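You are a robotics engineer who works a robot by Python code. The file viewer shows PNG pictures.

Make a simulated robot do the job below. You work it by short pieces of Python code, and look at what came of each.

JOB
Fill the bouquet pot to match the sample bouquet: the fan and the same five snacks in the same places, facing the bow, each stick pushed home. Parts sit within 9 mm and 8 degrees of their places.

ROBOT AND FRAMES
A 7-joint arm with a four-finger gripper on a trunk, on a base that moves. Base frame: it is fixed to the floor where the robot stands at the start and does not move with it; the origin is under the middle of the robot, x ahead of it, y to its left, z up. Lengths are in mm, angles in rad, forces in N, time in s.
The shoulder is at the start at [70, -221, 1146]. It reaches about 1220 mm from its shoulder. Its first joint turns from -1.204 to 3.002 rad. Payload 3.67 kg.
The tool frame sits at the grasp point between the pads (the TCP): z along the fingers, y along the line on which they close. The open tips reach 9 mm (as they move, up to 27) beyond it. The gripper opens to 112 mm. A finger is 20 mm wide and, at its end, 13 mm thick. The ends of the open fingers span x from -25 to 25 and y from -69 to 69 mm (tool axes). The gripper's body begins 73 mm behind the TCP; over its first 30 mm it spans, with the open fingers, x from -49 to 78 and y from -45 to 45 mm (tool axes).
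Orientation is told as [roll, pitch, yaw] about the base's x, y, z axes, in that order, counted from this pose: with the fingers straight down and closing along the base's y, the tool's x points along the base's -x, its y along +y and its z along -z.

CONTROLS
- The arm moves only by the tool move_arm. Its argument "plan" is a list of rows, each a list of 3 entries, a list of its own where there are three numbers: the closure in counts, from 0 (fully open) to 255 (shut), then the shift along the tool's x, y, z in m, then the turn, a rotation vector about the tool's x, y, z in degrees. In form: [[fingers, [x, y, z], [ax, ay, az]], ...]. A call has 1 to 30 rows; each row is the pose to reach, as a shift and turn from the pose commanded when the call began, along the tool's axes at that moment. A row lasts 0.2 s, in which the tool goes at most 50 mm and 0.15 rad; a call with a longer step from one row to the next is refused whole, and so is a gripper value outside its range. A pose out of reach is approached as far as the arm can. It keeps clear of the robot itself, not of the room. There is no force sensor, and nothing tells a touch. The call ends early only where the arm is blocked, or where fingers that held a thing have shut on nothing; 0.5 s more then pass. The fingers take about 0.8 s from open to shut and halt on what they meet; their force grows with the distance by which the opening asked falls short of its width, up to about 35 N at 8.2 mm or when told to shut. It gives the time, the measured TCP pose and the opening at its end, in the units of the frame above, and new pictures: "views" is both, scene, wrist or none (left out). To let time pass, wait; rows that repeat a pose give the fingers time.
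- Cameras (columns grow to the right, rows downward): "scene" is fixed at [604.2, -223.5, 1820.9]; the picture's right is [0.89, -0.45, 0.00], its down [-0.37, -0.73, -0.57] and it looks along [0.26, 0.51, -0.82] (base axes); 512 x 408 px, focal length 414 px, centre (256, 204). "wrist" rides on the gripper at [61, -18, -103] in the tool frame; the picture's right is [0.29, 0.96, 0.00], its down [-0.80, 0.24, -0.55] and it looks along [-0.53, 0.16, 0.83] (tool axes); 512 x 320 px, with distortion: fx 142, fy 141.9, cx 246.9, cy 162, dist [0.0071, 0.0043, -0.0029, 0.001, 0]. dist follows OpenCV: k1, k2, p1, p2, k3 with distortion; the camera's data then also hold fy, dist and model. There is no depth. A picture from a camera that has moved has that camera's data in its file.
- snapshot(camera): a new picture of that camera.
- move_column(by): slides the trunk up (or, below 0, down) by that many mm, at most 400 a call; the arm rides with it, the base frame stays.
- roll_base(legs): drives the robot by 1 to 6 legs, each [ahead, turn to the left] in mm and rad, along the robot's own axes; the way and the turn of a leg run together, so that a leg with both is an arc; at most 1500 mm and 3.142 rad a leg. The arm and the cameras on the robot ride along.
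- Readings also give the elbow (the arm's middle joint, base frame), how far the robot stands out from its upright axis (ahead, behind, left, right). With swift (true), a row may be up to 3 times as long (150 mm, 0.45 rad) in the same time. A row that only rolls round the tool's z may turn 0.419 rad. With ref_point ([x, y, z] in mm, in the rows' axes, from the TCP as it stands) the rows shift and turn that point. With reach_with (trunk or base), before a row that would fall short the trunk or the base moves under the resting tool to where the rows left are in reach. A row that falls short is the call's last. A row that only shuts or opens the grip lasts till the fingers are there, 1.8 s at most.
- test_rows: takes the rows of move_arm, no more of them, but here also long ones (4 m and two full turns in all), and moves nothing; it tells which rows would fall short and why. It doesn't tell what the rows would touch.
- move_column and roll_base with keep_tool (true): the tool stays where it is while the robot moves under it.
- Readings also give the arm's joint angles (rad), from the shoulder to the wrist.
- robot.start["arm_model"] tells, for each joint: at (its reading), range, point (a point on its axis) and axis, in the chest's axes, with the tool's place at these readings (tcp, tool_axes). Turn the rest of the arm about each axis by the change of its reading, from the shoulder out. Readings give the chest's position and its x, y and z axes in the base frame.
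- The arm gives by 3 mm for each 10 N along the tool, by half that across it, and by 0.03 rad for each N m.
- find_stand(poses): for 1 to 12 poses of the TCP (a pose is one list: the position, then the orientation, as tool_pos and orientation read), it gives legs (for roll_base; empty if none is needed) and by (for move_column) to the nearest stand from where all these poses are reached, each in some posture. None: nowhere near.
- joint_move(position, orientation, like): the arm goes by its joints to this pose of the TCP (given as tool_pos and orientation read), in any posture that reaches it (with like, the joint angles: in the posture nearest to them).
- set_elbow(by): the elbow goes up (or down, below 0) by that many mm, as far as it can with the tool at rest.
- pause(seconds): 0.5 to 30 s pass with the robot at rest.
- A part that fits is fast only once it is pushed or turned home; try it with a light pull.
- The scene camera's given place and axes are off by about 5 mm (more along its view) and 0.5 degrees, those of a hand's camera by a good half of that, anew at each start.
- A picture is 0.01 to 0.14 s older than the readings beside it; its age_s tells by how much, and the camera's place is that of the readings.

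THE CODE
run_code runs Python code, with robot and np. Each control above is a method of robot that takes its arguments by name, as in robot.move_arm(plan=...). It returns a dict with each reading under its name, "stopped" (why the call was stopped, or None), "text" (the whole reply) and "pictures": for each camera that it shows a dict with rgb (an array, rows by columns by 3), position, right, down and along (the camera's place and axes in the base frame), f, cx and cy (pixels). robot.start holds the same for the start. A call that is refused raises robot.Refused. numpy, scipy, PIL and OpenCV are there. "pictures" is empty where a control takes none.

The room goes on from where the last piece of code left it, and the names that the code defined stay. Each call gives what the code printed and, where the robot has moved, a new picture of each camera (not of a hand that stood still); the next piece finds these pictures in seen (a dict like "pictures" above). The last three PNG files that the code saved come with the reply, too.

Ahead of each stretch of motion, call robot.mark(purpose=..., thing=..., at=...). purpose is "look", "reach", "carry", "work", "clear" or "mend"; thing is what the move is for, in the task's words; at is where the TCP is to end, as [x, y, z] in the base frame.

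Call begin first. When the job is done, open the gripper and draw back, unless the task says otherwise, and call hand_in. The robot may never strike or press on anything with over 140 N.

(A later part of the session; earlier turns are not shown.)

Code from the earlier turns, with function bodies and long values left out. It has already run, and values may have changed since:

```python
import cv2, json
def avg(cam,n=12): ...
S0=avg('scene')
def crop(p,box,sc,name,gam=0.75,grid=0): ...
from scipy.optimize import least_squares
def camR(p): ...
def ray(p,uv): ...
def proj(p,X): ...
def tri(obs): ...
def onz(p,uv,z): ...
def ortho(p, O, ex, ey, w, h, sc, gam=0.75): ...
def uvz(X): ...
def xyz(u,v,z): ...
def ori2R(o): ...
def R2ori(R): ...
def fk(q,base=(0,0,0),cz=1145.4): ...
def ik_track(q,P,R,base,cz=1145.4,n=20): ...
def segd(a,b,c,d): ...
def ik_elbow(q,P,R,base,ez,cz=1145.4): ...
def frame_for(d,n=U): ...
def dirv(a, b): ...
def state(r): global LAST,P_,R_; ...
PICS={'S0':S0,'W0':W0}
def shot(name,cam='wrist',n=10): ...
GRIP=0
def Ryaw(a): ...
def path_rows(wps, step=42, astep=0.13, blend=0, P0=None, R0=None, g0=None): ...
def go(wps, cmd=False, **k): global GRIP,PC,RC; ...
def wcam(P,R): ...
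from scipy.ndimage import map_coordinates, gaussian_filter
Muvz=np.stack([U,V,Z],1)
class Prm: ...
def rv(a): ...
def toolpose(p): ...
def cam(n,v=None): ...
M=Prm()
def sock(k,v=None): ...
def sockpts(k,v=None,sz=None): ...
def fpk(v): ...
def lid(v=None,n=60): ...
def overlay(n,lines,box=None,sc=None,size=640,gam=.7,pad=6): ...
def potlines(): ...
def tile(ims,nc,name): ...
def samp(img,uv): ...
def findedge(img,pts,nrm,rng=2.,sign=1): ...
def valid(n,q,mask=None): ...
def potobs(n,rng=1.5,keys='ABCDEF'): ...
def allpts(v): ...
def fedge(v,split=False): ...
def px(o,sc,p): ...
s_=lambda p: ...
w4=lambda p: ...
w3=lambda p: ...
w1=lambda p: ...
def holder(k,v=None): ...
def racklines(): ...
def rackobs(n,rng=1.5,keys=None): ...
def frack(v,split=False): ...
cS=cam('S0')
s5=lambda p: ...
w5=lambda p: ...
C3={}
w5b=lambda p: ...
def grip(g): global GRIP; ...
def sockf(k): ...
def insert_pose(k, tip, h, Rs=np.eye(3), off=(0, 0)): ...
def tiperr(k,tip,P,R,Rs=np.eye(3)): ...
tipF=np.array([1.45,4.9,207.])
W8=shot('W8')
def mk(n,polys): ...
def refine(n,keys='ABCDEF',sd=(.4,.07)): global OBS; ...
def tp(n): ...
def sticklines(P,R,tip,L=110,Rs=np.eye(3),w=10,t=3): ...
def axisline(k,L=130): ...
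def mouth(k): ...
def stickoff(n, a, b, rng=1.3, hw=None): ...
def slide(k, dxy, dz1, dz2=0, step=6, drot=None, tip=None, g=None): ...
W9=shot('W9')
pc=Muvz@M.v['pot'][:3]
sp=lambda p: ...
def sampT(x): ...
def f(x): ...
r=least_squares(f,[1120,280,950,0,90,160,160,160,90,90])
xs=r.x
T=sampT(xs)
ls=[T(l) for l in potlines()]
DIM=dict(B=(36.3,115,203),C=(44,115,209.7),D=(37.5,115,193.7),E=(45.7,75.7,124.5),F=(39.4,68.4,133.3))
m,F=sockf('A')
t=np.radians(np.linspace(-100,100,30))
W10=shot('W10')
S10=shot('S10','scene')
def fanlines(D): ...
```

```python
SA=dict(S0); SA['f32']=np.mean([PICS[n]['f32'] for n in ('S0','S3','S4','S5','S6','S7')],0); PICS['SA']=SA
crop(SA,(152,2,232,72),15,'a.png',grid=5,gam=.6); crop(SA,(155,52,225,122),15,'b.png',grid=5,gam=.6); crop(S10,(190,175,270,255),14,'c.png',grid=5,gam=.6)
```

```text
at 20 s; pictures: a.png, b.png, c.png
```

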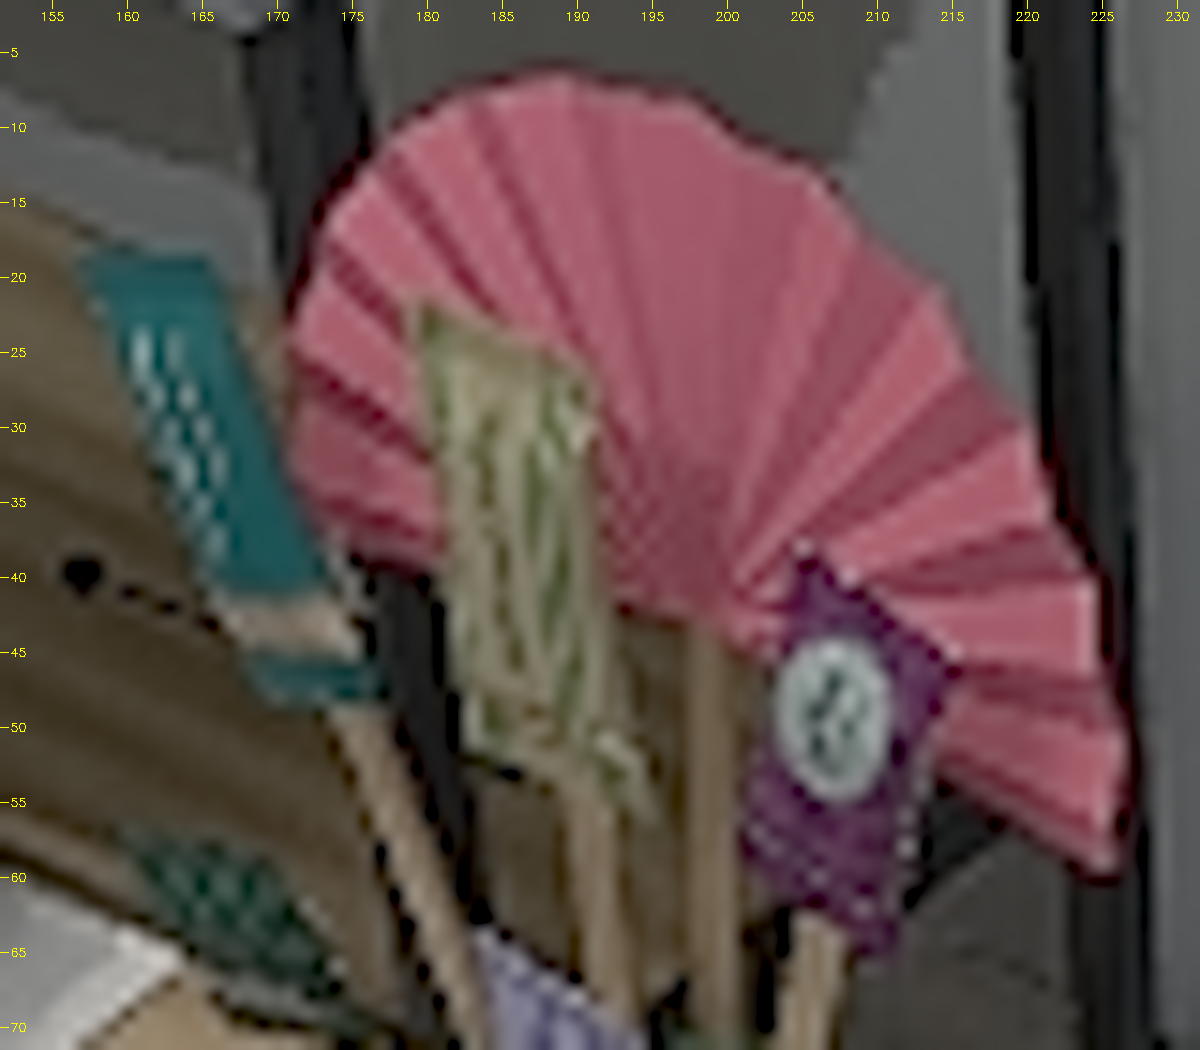

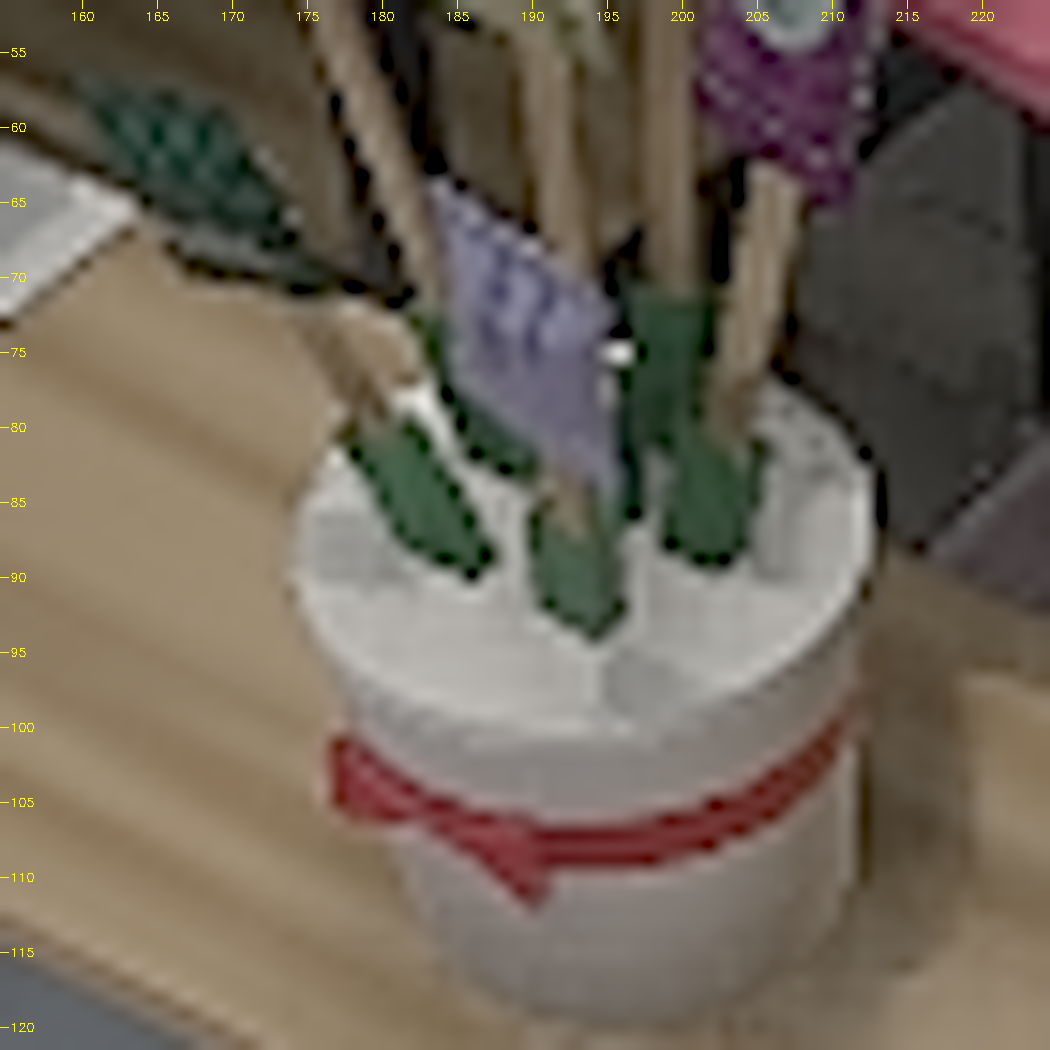

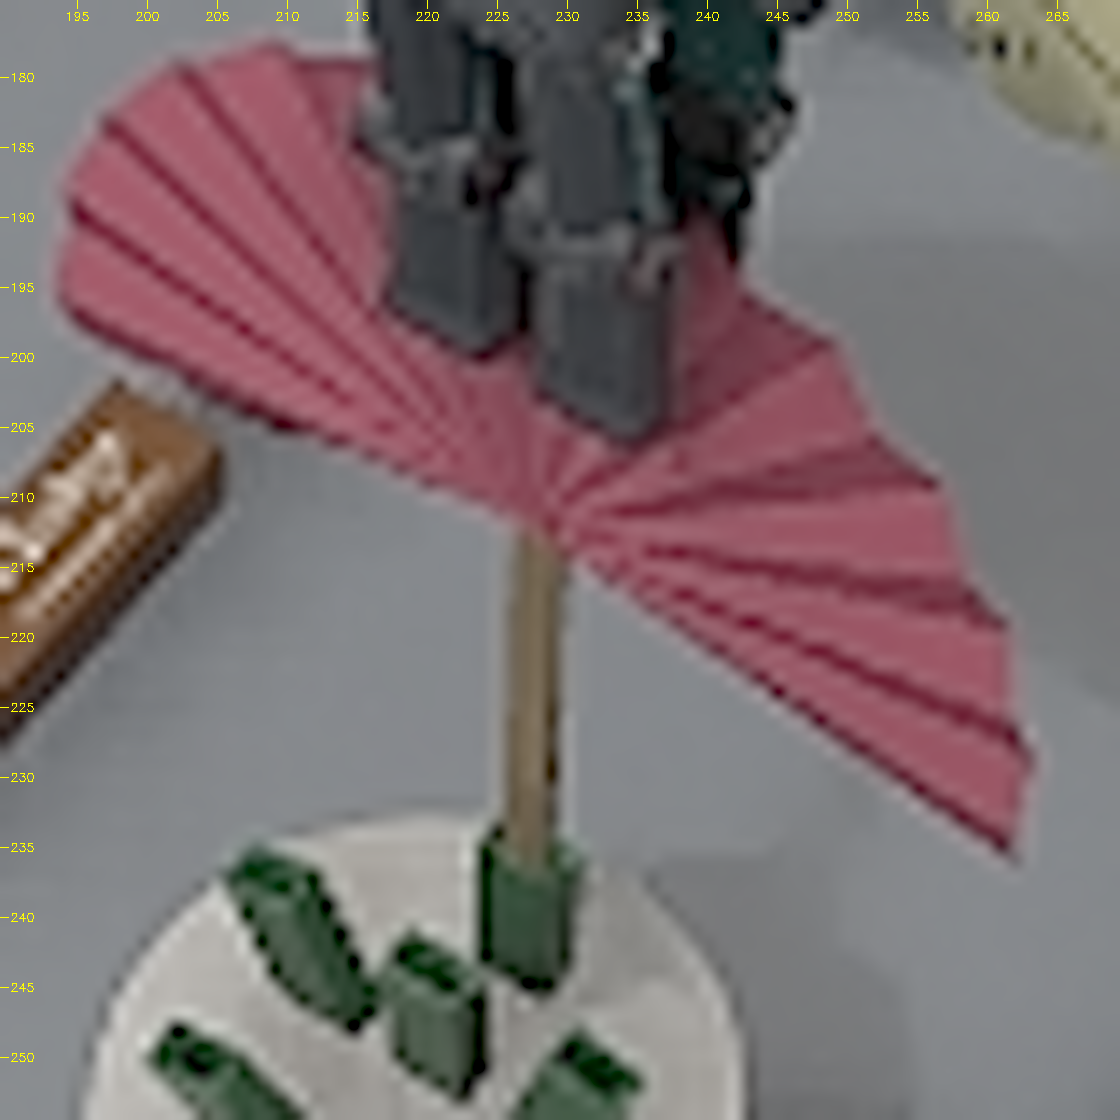

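```python
pa=lambda p:px((152,2),15,p); pb=lambda p:px((155,52),15,p); pcx=lambda p:px((190,175),14,p)
def ipt(k,c,D):
    m,F=sockf(k)
    if k=='A': l={'hub':[0,-4,-126.5],'r':[-98.5,-4,-126.5+17.4],'l':[98.5,-4,-126.5+17.4]}[c]
    else:
        w,a,b=DIM[k]; l=[w/2*(1 if c[1]=='l' else -1),-5.7,-(b if c[0]=='t' else a)]
    return m+F@(np.array(l)+[0,0,D])
so=[('A','hub',pa((705,620))),('A','r',pa((1115,885))),('B','tl',pa((72,252))),('B','tr',pa((208,256))),('B','bl',pa((255,700))),('B','br',pa((388,705))),('C','tl',pa((408,297))),('C','tr',pa((598,368))),('C','bl',pa((467,748))),('C','br',pa((660,822))),('D','tl',pa((800,540))),('D','tr',pa((965,665))),('D','bl',pa((738,850))),('D','br',pa((892,972))),('F','tl',pb((432,178))),('F','br',pb((618,510))),('E','tl',pb((62,78))),('E','bl',pb((180,275)))]
def f(x):
    T=sampT(x); L=proj(cS,T(lid(n=360)))
    e=[2*(L[:,0].min()-pb((291,0))[0]),2*(L[:,0].max()-pb((877,0))[0]),L[:,1].max()-pb((0,742))[1]]
    for k,i,p in [('E',7,(477,582)),('F',7,(598,646)),('D',7,(722,573)),('B',7,(520,480)),('D',4,(660,545)),('F',4,(538,612)),('E',6,(497,555)),('F',6,(626,610))]: e+=list(proj(cS,T(sockpts(k)[i]))[0]-pb(p))
    for k,c,p in so: e+=list(proj(cS,T(ipt(k,c,x[4+'ABCDEF'.index(k)])))[0]-p)
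    return e
r=least_squares(f,np.r_[xs[:4],[35]*6]); print(r.x,r.fun.std(),np.sqrt(np.diag(np.linalg.inv(r.jac.T@r.jac)))*r.fun.std()); xs=r.x
r=least_squares(lambda x:np.concatenate([proj(cS,ipt('A',c,x[0]))[0]-pcx(p) for c,p in [('hub',(540,533)),('r',(1015,860))]]),[33]); print(r.x,r.fun)
```

```text
[1160.35  226.67  976.43    0.36   37.31   35.71   36.2    36.15   35.78   38.2 ] 0.350790936135436 [2.85 2.71 3.31 0.3  1.04 0.97 0.99 1.1  1.04 1.38]
[31.43] [-0.41 -0.47  0.05  0.48]
at 20 s; pictures: none, as the robot has not moved
```

```python
slide('A',(0,-.7),6,step=6)
W11=shot('W11'); S11=shot('S11','scene'); W11['mask']=W8['mask']; refine('W11','BCDEF')
print(tiperr('A',tipF,*tp('W11')))
def shift(a,b,box,mask=None):
    A=np.float32(PICS[a]['f32'][box[1]:box[3],box[0]:box[2]]); B=np.float32(PICS[b]['f32'])
    yy,xx=np.mgrid[box[1]:box[3],box[0]:box[2]]; w=np.ones(xx.shape,bool) if mask is None else mask(xx,yy)
    def f(x):
        return np.concatenate([(map_coordinates(B[...,c],[yy+x[1],xx+x[0]],order=3)*x[2]-A[...,c])[w] for c in range(3)])
    return least_squares(f,[.01,.01,1],loss='soft_l1',f_scale=4,diff_step=None).x
print('fan',shift('S10','S11',(240,200,268,240)),'pot',shift('S0','S11',(198,246,240,268)))
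tile([crop(W10,(200,20,320,210),5,None),crop(W11,(200,20,320,210),5,None)],2,'b.png')
```

```text
t 20.3 stopped None uvz [ 836.4  -141.41 1081.6 ] ori [-0.13, 0.013, -1.062] open 8.7 q [2.068, 0.717, 1.243, 1.887, 2.049, 1.522, -0.497] elbow [ 611. -554. 1333.] cz 1148.1
2 rows; err [ 2.34  2.2  19.4 ] [ 0.73 -0.5  -0.25]
W11 120 0.15 [ 0.66  0.35  0.2  -0.08 -0.03 -0.01]
(array([ 3.21,  1.4 , 33.48]), array([-0.57,  0.71,  0.12]))
fan [-0.27 -0.    1.  ] pot [ 0.02 -0.01  0.81]
at 20 s; pictures: scene, wrist, b.png
```

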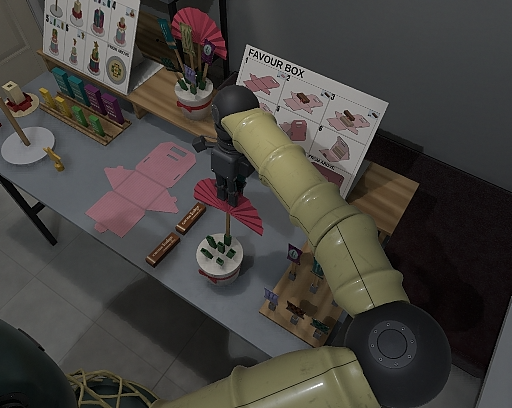

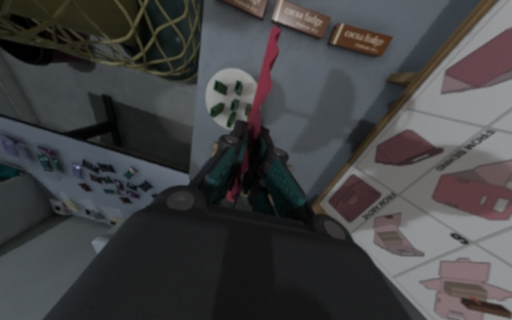

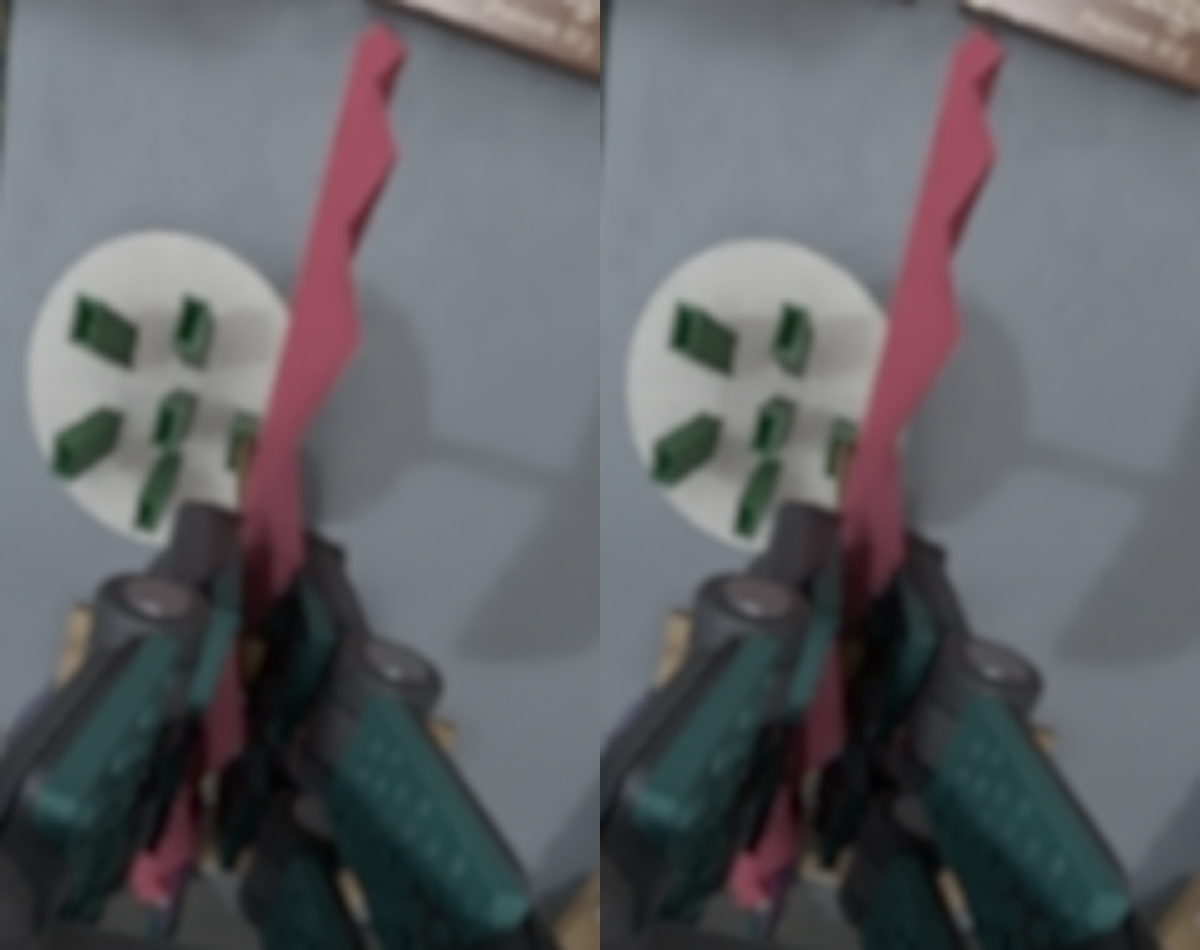

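```python
slide('A',(0,0.3),-19.7,step=10)
W12=shot('W12'); S12=shot('S12','scene'); W12['mask']=W8['mask']; refine('W12','BCDEF')
print(tiperr('A',tipF,*tp('W12')))
print('fan',shift('S10','S12',(240,200,268,240)),shift('S10','S12',(188,176,212,200)),'pot',shift('S0','S12',(198,246,240,268)))
m,F=sockf('A'); X=ipt('A','r',33); print('per mm',[proj(cS,X+F[:,i])-proj(cS,X) for i in range(3)])
tile([crop(W10,(200,20,320,210),5,None),crop(W12,(200,20,320,210),5,None)],2,'b.png')
```

```text
t 21.3 stopped None uvz [ 836.91 -141.93 1084.9 ] ori [-0.139, 0.016, -1.062] open 8.7 q [2.073, 0.716, 1.243, 1.88, 2.061, 1.529, -0.503] elbow [ 611. -549. 1335.] cz 1147.1
2 rows; err [-0.17  1.68  3.23] [ 0.9   0.01 -0.25]
W12 119 0.15 [ 0.96  0.29  0.06 -0.16 -0.03 -0.01]
(array([ 3.34,  0.45, 30.79]), array([-0.16,  0.84,  0.06]))
fan [-0.   -0.81  1.  ] [-0.02 -0.34  0.99] pot [0.02 0.   0.81]
per mm [array([[-0.36, -0.21]]), array([[ 0.23, -0.28]]), array([[-0.04,  0.26]])]
at 21 s; pictures: scene, wrist, b.png
```

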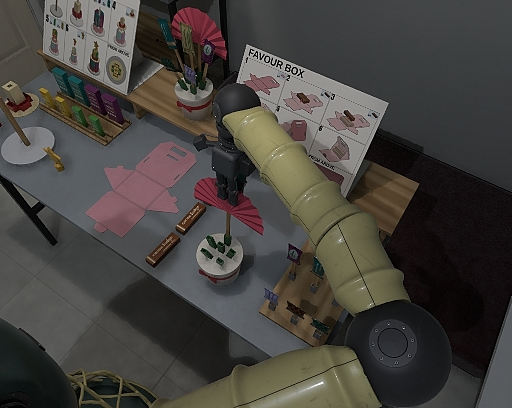

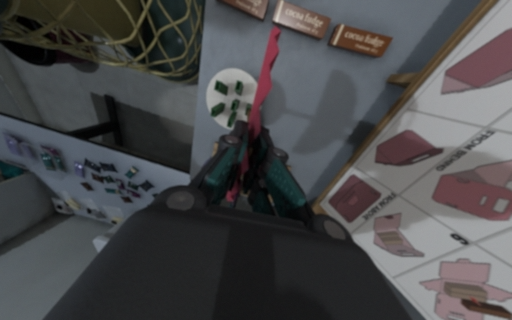

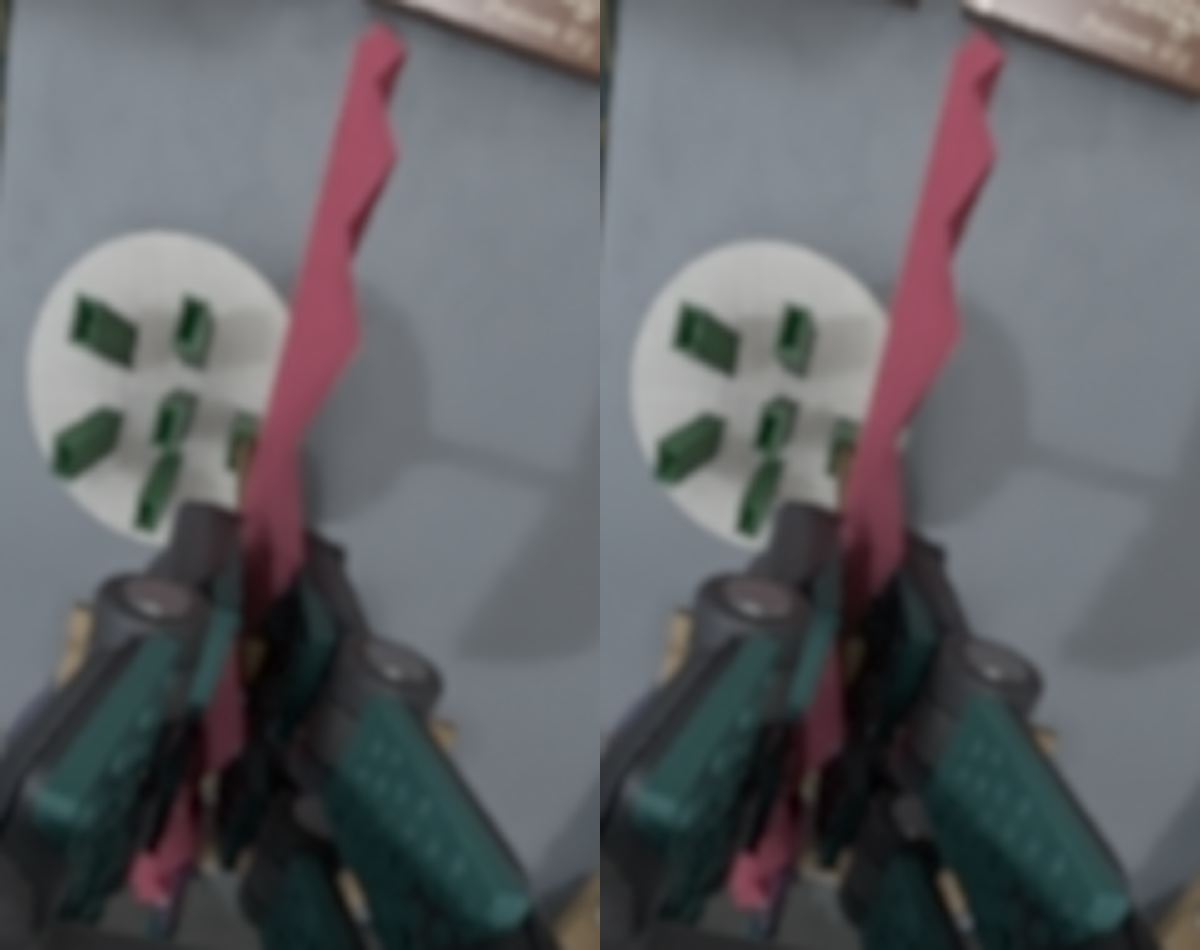

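```python
robot.mark(purpose='work',thing='fan',at=list(insert_pose('A',tipF,6)[0]))
slide('A',(.3,0),-7,step=10,drot=(0,.85,0),tip=np.zeros(3))
W13=shot('W13'); S13=shot('S13','scene'); W13['mask']=W8['mask']; refine('W13','BCDEF')
print(tiperr('A',tipF,*tp('W13')))
tile([crop(W12,(200,20,320,210),5,None),crop(W13,(200,20,320,210),5,None)],2,'b.png')
stickoff('S12',m-F[:,2]*15,m-F[:,2]*80,hw=2);stickoff('S13',m-F[:,2]*15,m-F[:,2]*85,hw=2)
stickoff('S10',m-F[:,2]*15,m-F[:,2]*80,hw=2);stickoff('S11',m-F[:,2]*15,m-F[:,2]*80,hw=2)
```

```text
t 22.1 stopped None uvz [ 840.23 -142.76 1093.  ] ori [-0.141, 0.014, -1.06] open 8.7 q [2.079, 0.712, 1.246, 1.869, 2.07, 1.539, -0.508] elbow [ 611. -548. 1340.] cz 1147.2
1 rows; err [2.18 0.55 4.4 ] [-0.05  0.13 -0.01]
W13 116 0.14 [ 0.02 -0.24  0.08 -0.03 -0.07 -0.02]
(array([ 3.42,  0.96, 23.26]), array([ 0.08,  0.77, -0.02]))
S12 [-1.   -0.05] centre [0.   0.25 0.25 0.37 0.62 0.74 0.98 1.22 1.46 0.73 0.97 0.6 ] width [10.1  10.06  9.51  9.72  9.68  9.88  9.83  9.79  9.74  9.7   9.66 10.81]
S13 [-1.   -0.05] centre [0.   0.25 0.25 0.5  0.74 0.86 1.1  0.61 0.73 0.48 0.   0.12] width [10.1  10.06  9.51  9.96  9.91  9.61  9.57 10.01  9.23 10.64 10.1   9.81]
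S10 [-1.   -0.05] centre [0.13 0.25 0.5  0.75 0.74 0.74 0.98 1.22 1.34 1.09 0.84 0.72] width [ 9.85 10.06 10.01  9.97  9.92  9.88  9.83  9.79  9.5  10.43  9.41 10.57]
S11 [-1.   -0.05] centre [0.25 0.25 0.5  0.75 0.87 0.99 1.23 1.47 1.58 1.58 1.69 2.04] width [10.1  10.06 10.01  9.97 10.17  9.88  9.83  9.79  9.99  9.46  9.66  9.37]
at 22 s; pictures: scene, wrist, b.png
```

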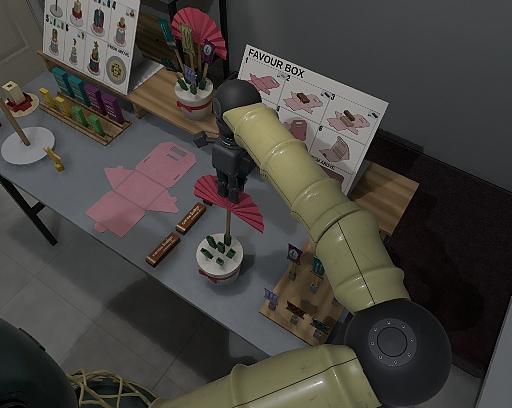

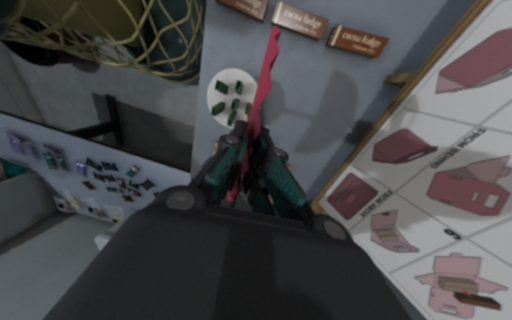

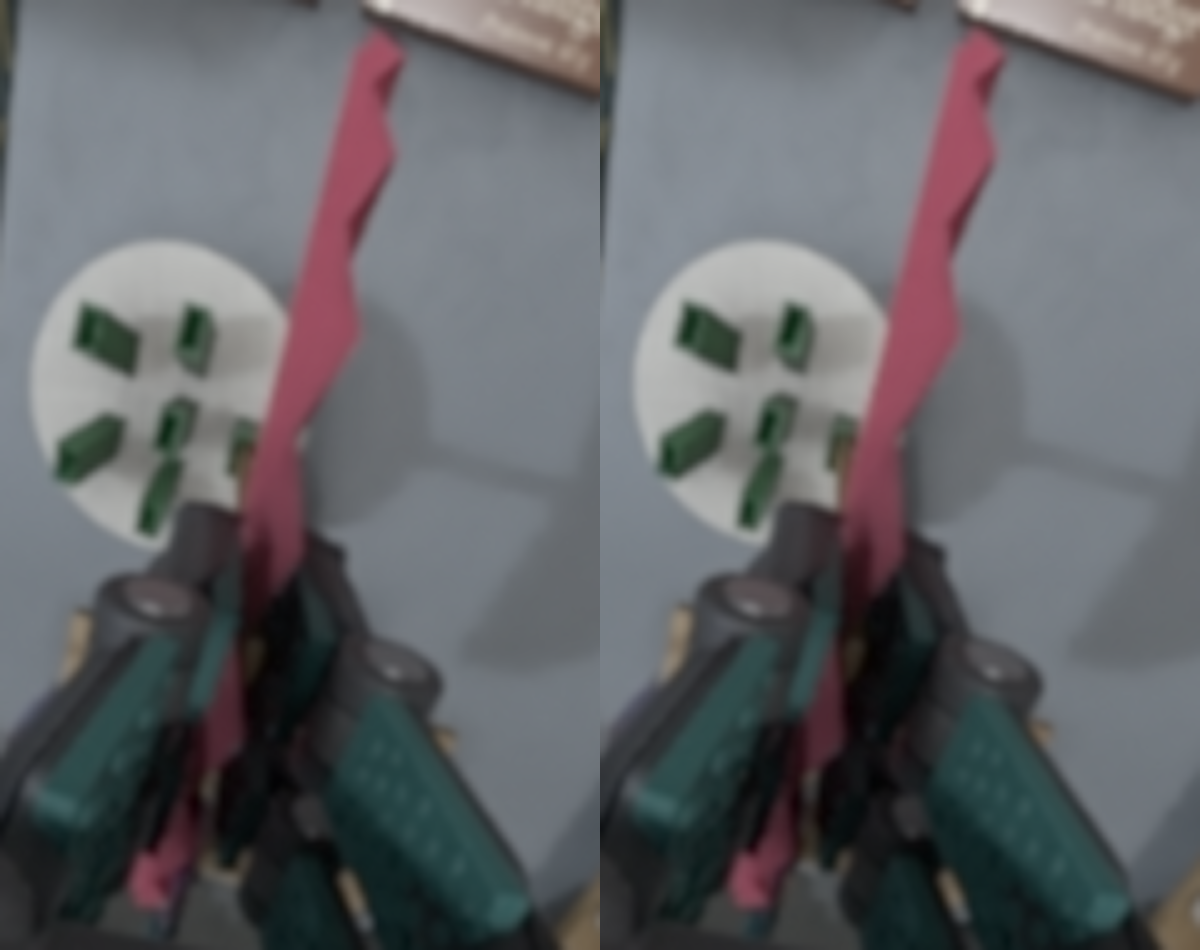

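```python
tipF=np.array([-1.6,4.5,207.])
slide('A',(0,0),-28,step=14)
W14=shot('W14'); S14=shot('S14','scene'); W14['mask']=W8['mask']; refine('W14','BCDEF')
print(tiperr('A',tipF,*tp('W14')))
stickoff('S14',m-F[:,2]*20,m-F[:,2]*110,hw=2)
ls=sticklines(*tp('W14'),tipF)+mouth('A')
tile([overlay('W14',ls,size=900),overlay('S14',ls+axisline('A'),size=900)],2,'a.png')
```

```text
t 22.8 stopped None uvz [ 843.85 -142.03 1119.7 ] ori [-0.139, 0.014, -1.062] open 8.7 q [2.098, 0.707, 1.271, 1.84, 2.094, 1.581, -0.517] elbow [ 609. -547. 1348.] cz 1145.9
2 rows; err [1.93 1.27 3.37] [-0.05  0.01 -0.13]
W14 117 0.14 [-0.14  0.6  -0.13 -0.09  0.03  0.  ]
(array([ 0.25,  0.73, -4.3 ]), array([-0.01,  0.86,  0.05]))
S14 [-1.   -0.05] centre [ 0.    0.25  0.5   0.12  0.25 -0.49 -0.48 -0.24  0.    0.36  0.47  0.59] width [10.07 10.    9.94  9.63  9.82  9.75 10.18  9.63  9.57  9.75  9.45  9.62]
at 23 s; pictures: scene, wrist, a.png
```

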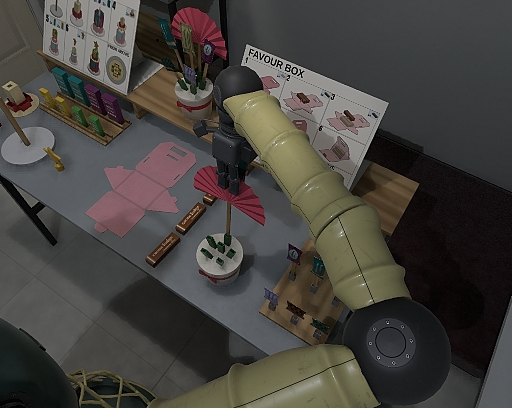

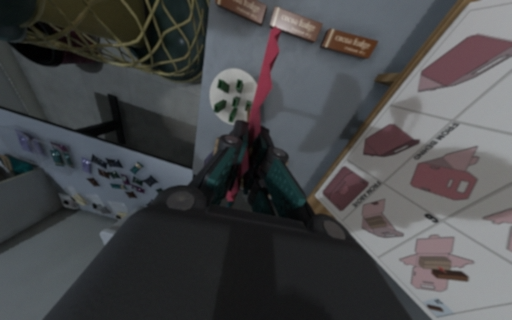

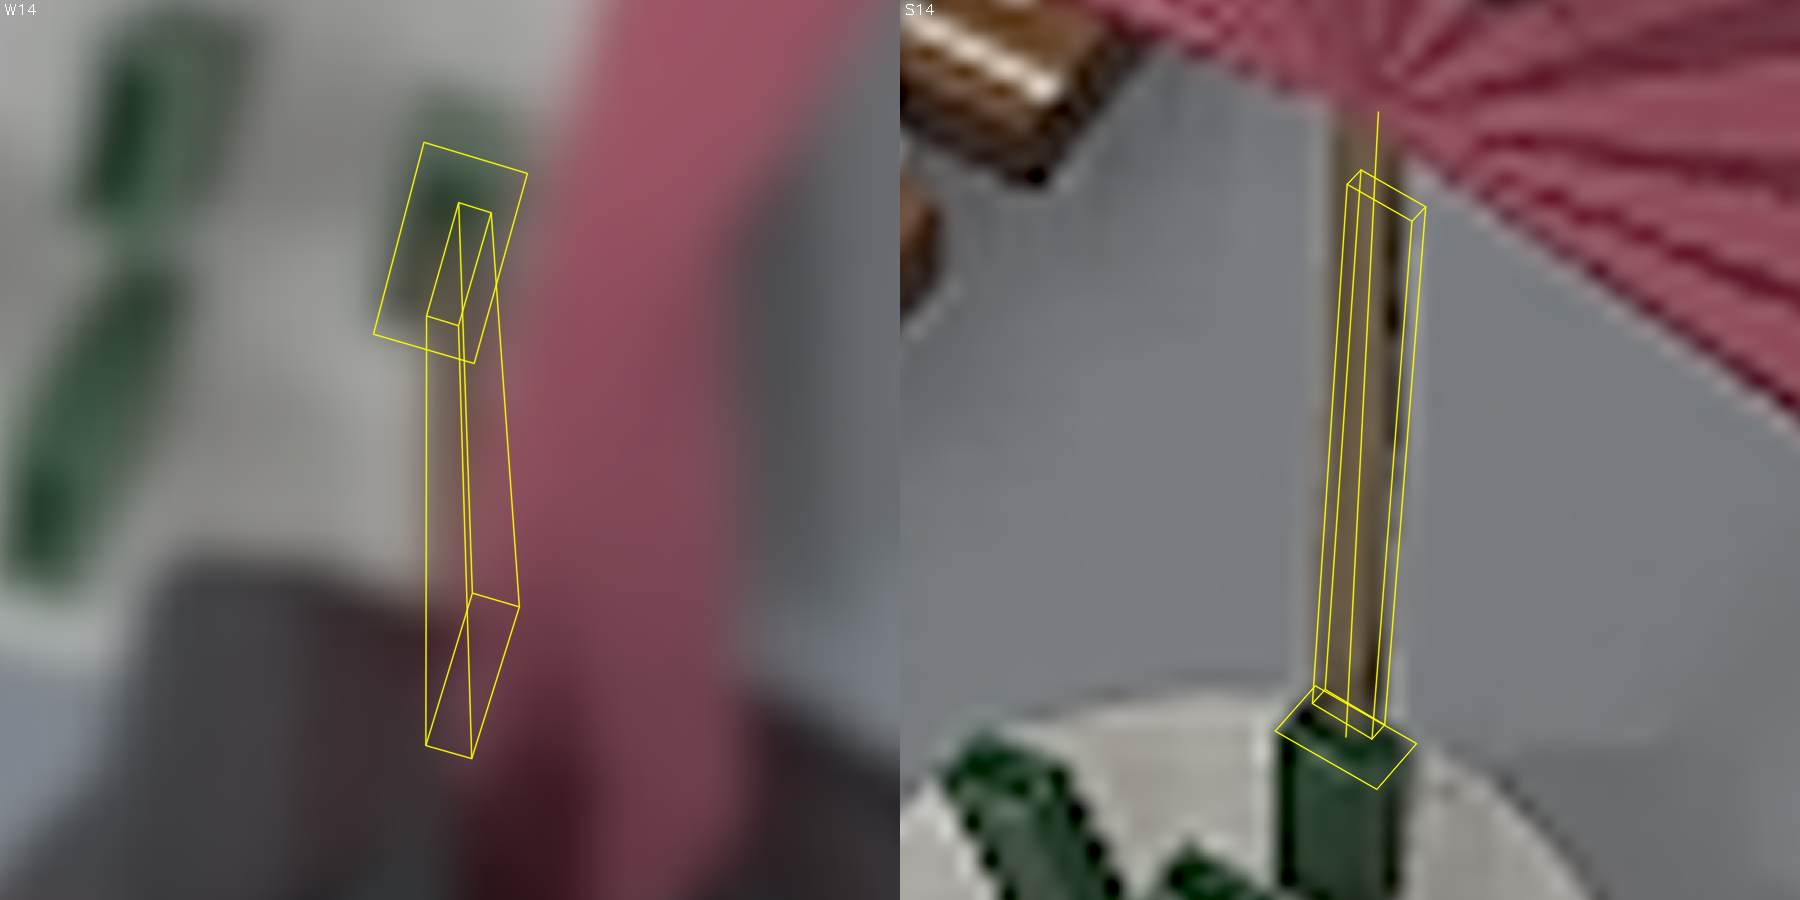

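```python
m,F=sockf('A')
go([(PC+F@[0,-.3,28],RC,255,14),(PC+F@[0,-.4,42.8],RC,255,5)],cmd=True)
W15=shot('W15'); S15=shot('S15','scene'); W15['mask']=W8['mask']; refine('W15','BCDEF')
print(tiperr('A',tipF,*tp('W15')))
stickoff('S15',m-F[:,2]*15,m-F[:,2]*80,hw=2)
tile([crop(W14,(200,20,320,210),5,None),crop(W15,(200,20,320,210),5,None)],2,'b.png')
```

```text
t 24.2 stopped None uvz [ 837.35 -142.98 1081.1 ] ori [-0.138, 0.013, -1.061] open 8.7 q [2.07, 0.716, 1.244, 1.881, 2.056, 1.531, -0.499] elbow [ 614. -551. 1332.] cz 1144.7
5 rows; err [1.75 0.33 7.1 ] [-0.11 -0.04 -0.07]
W15 118 0.15 [ 0.24  0.44  0.23 -0.07 -0.01 -0.01]
(array([-0.12,  0.4 , 33.85]), array([-0.12,  0.72,  0.03]))
S15 [-1.   -0.05] centre [0.13 0.25 0.5  0.62 0.87 0.74 0.98 1.22 1.34 1.58 1.33 1.44] width [ 9.85 10.06 10.01 10.22 10.17  9.88  9.83  9.79  9.5   9.46 10.38  9.13]
at 24 s; pictures: scene, wrist, b.png
```

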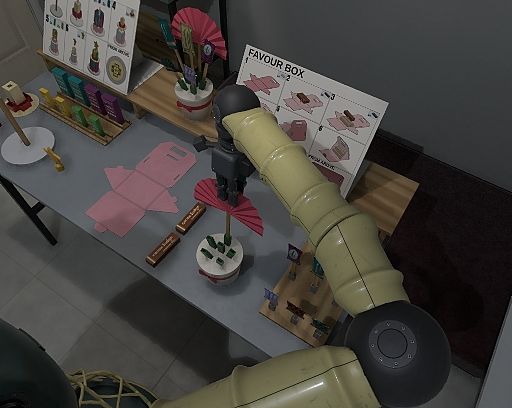

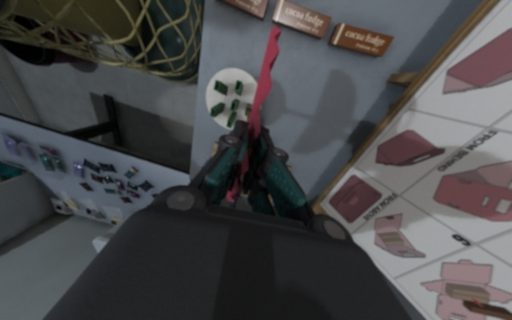

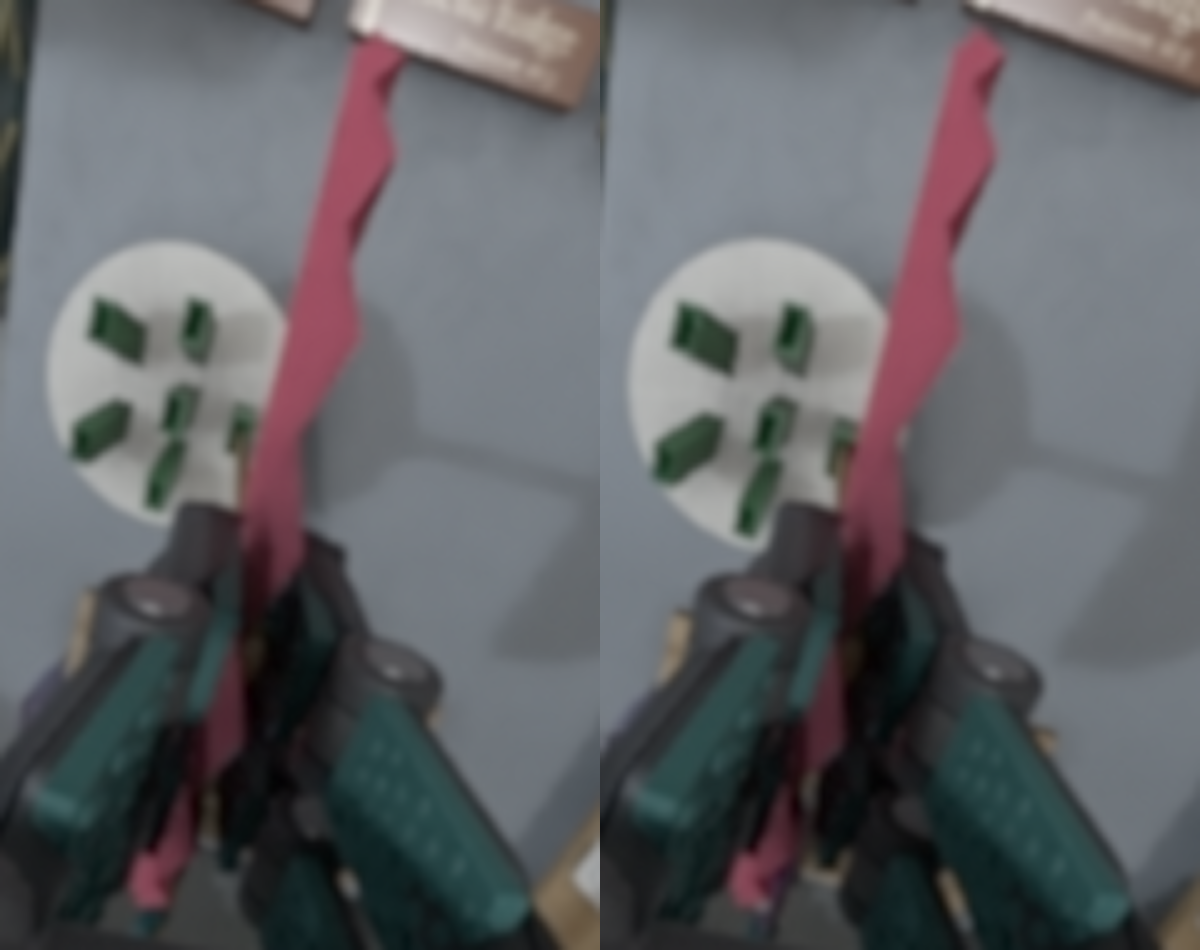

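```python
def gray(n):
    g=np.float32(PICS[n]['f32']).mean(2); g=g/g.mean()*90; return np.clip(g,0,255).astype(np.uint8)
def track(a,b,p,init=None):
    kw=dict(winSize=(11,11),maxLevel=3,criteria=(3,60,1e-3))
    q,st,_=cv2.calcOpticalFlowPyrLK(gray(a),gray(b),p,None,**kw); p2,st2,_=cv2.calcOpticalFlowPyrLK(gray(b),gray(a),q,None,**kw)
    return q.reshape(-1,2),(st.ravel()&st2.ravel()).astype(bool)&(np.linalg.norm((p2-p).reshape(-1,2),axis=1)<.4)
def relmotion(ref,far,news):
    mask=np.ones((320,512),np.uint8); cv2.fillPoly(mask,[np.int32([(30,320),(125,200),(190,150),(215,110),(215,15),(300,15),(300,150),(370,235),(430,320)])],0)
    p=cv2.goodFeaturesToTrack(gray(ref),400,.01,5,mask=mask); q,ok=track(ref,far,p); ca,cb=cam(ref),cam(far); X=[];pp=[]
    for a,b in zip(p.reshape(-1,2)[ok],q[ok]):
        Y,e=tri([(ca,a),(cb,b)]); o,d=ray(ca,a); t=(Y-o)@d
        if 130<t<2000 and np.abs(e).max()<.5 and uvz(o+t*d)[0]>560: X.append(o+t*d); pp.append(a)
    X=np.array(X); pp=np.float32(pp); P,R=tp(ref)
    for n in news:
        q,ok=track(ref,n,pp.reshape(-1,1,2))
        f=lambda x:(proj(ca,P+(((X[ok]-P)@R-x[:3])@rv(x[3:]))@R.T)-q[ok]).ravel()
        r=least_squares(f,np.zeros(6),loss='soft_l1',f_scale=.1); print(ref,'->',n,ok.sum(),'tool shift',r.x[:3],'turn',r.x[3:],'res',np.median(np.abs(r.fun)).round(3))
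slide('A',(0,0),-5.6,step=6)
W16=shot('W16'); S16=shot('S16','scene')
print(tiperr('A',tipF,*tp('W16')))
relmotion('W15','W9',['W10','W11','W12','W13','W14','W16'])
```

```text
t 24.7 stopped None uvz [ 837.89 -143.05 1081.5 ] ori [-0.139, 0.015, -1.061] open 8.7 q [2.07, 0.717, 1.244, 1.88, 2.059, 1.531, -0.501] elbow [ 613. -552. 1336.] cz 1145.6
1 rows; err [1.51 0.26 1.96] [ 0.    0.01 -0.07]
(array([-0.45, -0.8 , 34.3 ]), array([0.02, 0.84, 0.03]))
W15 -> W10 104 tool shift [ 0.16  0.31 -0.39] turn [-0.15 -0.65  0.05] res 0.049
W15 -> W11 108 tool shift [ 0.36 -0.66  0.04] turn [-0.35 -0.04  0.02] res 0.042
W15 -> W12 108 tool shift [ 0.18 -0.05 -2.28] turn [ 0.1   0.08 -0.05] res 0.032
W15 -> W13 104 tool shift [  0.6    0.75 -10.05] turn [ 0.18  0.04 -0.03] res 0.059
W15 -> W14 74 tool shift [  1.65   0.81 -38.05] turn [ 0.17 -0.08  0.05] res 0.177
W15 -> W16 108 tool shift [-0.48  0.55 -0.3 ] turn [ 0.16  0.13 -0.  ] res 0.029
at 25 s; pictures: scene, wrist
```

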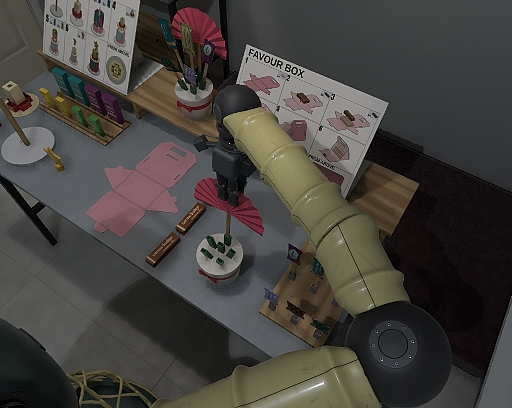

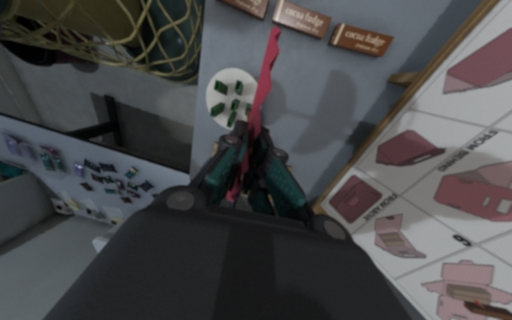

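```python
slide('A',(0,0),-1.1,step=6)
W17=shot('W17'); S17=shot('S17','scene')
print(tiperr('A',tipF,*tp('W17')))
relmotion('W15','W9',['W16','W17'])
```

```text
t 25.1 stopped None uvz [ 836.72 -143.08 1083.9 ] ori [-0.137, 0.014, -1.061] open 8.7 q [2.072, 0.717, 1.244, 1.881, 2.058, 1.531, -0.501] elbow [ 613. -552. 1336.] cz 1145.8
1 rows; err [0.19 0.22 3.27] [-0.05 -0.1  -0.07]
(array([-0.99, -0.42, 32.14]), array([-0.1 ,  0.79,  0.12]))
W15 -> W16 108 tool shift [-0.48  0.55 -0.3 ] turn [ 0.16  0.13 -0.  ] res 0.029
W15 -> W17 108 tool shift [-0.4   0.15 -0.83] turn [ 0.07  0.1  -0.  ] res 0.023
at 25 s; pictures: scene, wrist
```

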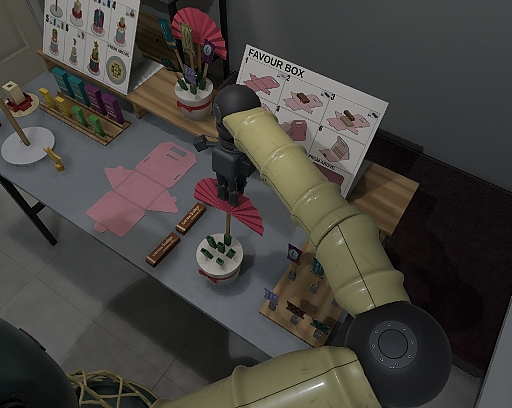

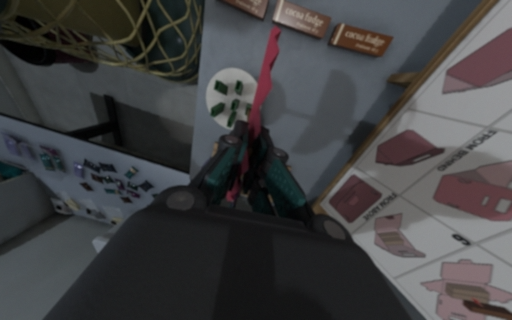

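```python
robot.mark(purpose='clear',thing='fan',at=list(P_-F[:,2]*60))
r=grip(180)
W18=shot('W18'); S18=shot('S18','scene')
relmotion('W15','W9',['W17','W18'])
stickoff('S17',m-F[:,2]*15,m-F[:,2]*80,hw=2);stickoff('S18',m-F[:,2]*15,m-F[:,2]*80,hw=2)
tile([crop(W17,(200,20,320,210),5,None),crop(W18,(200,20,320,210),5,None)],2,'b.png')
tile([overlay('S17',fanlines(34)+[lid()],size=900),overlay('S18',fanlines(34)+[lid()],size=900)],2,'a.png')
```

```text
t 25.6 stopped None uvz [ 837.08 -144.08 1084.3 ] ori [-0.137, 0.015, -1.061] open 33.1 q [2.072, 0.719, 1.244, 1.881, 2.058, 1.531, -0.501] elbow [ 611. -551. 1338.] cz 1145.8
W15 -> W17 108 tool shift [-0.4   0.15 -0.83] turn [ 0.07  0.1  -0.  ] res 0.023
W15 -> W18 108 tool shift [-0.83 -0.09 -2.01] turn [-0.02  0.13 -0.01] res 0.044
S17 [-1.   -0.05] centre [0.   0.25 0.5  0.37 0.5  0.74 0.98 1.22 0.97 0.85 0.36 0.12] width [10.1  10.06 10.01  9.72  9.92  9.88  9.83  9.79 10.23  9.46 10.86  9.85]
S18 [-1.   -0.05] centre [-0.13  0.   -1.   -1.74 -1.49 -1.36 -1.23 -0.98 -0.97 -0.85 -1.21 -1.92] width [ 9.85 10.06 10.01  9.97  9.92 10.13  9.83  9.79  9.74  9.46 10.62 11.05]
at 26 s; pictures: scene, wrist, b.png, a.png
```

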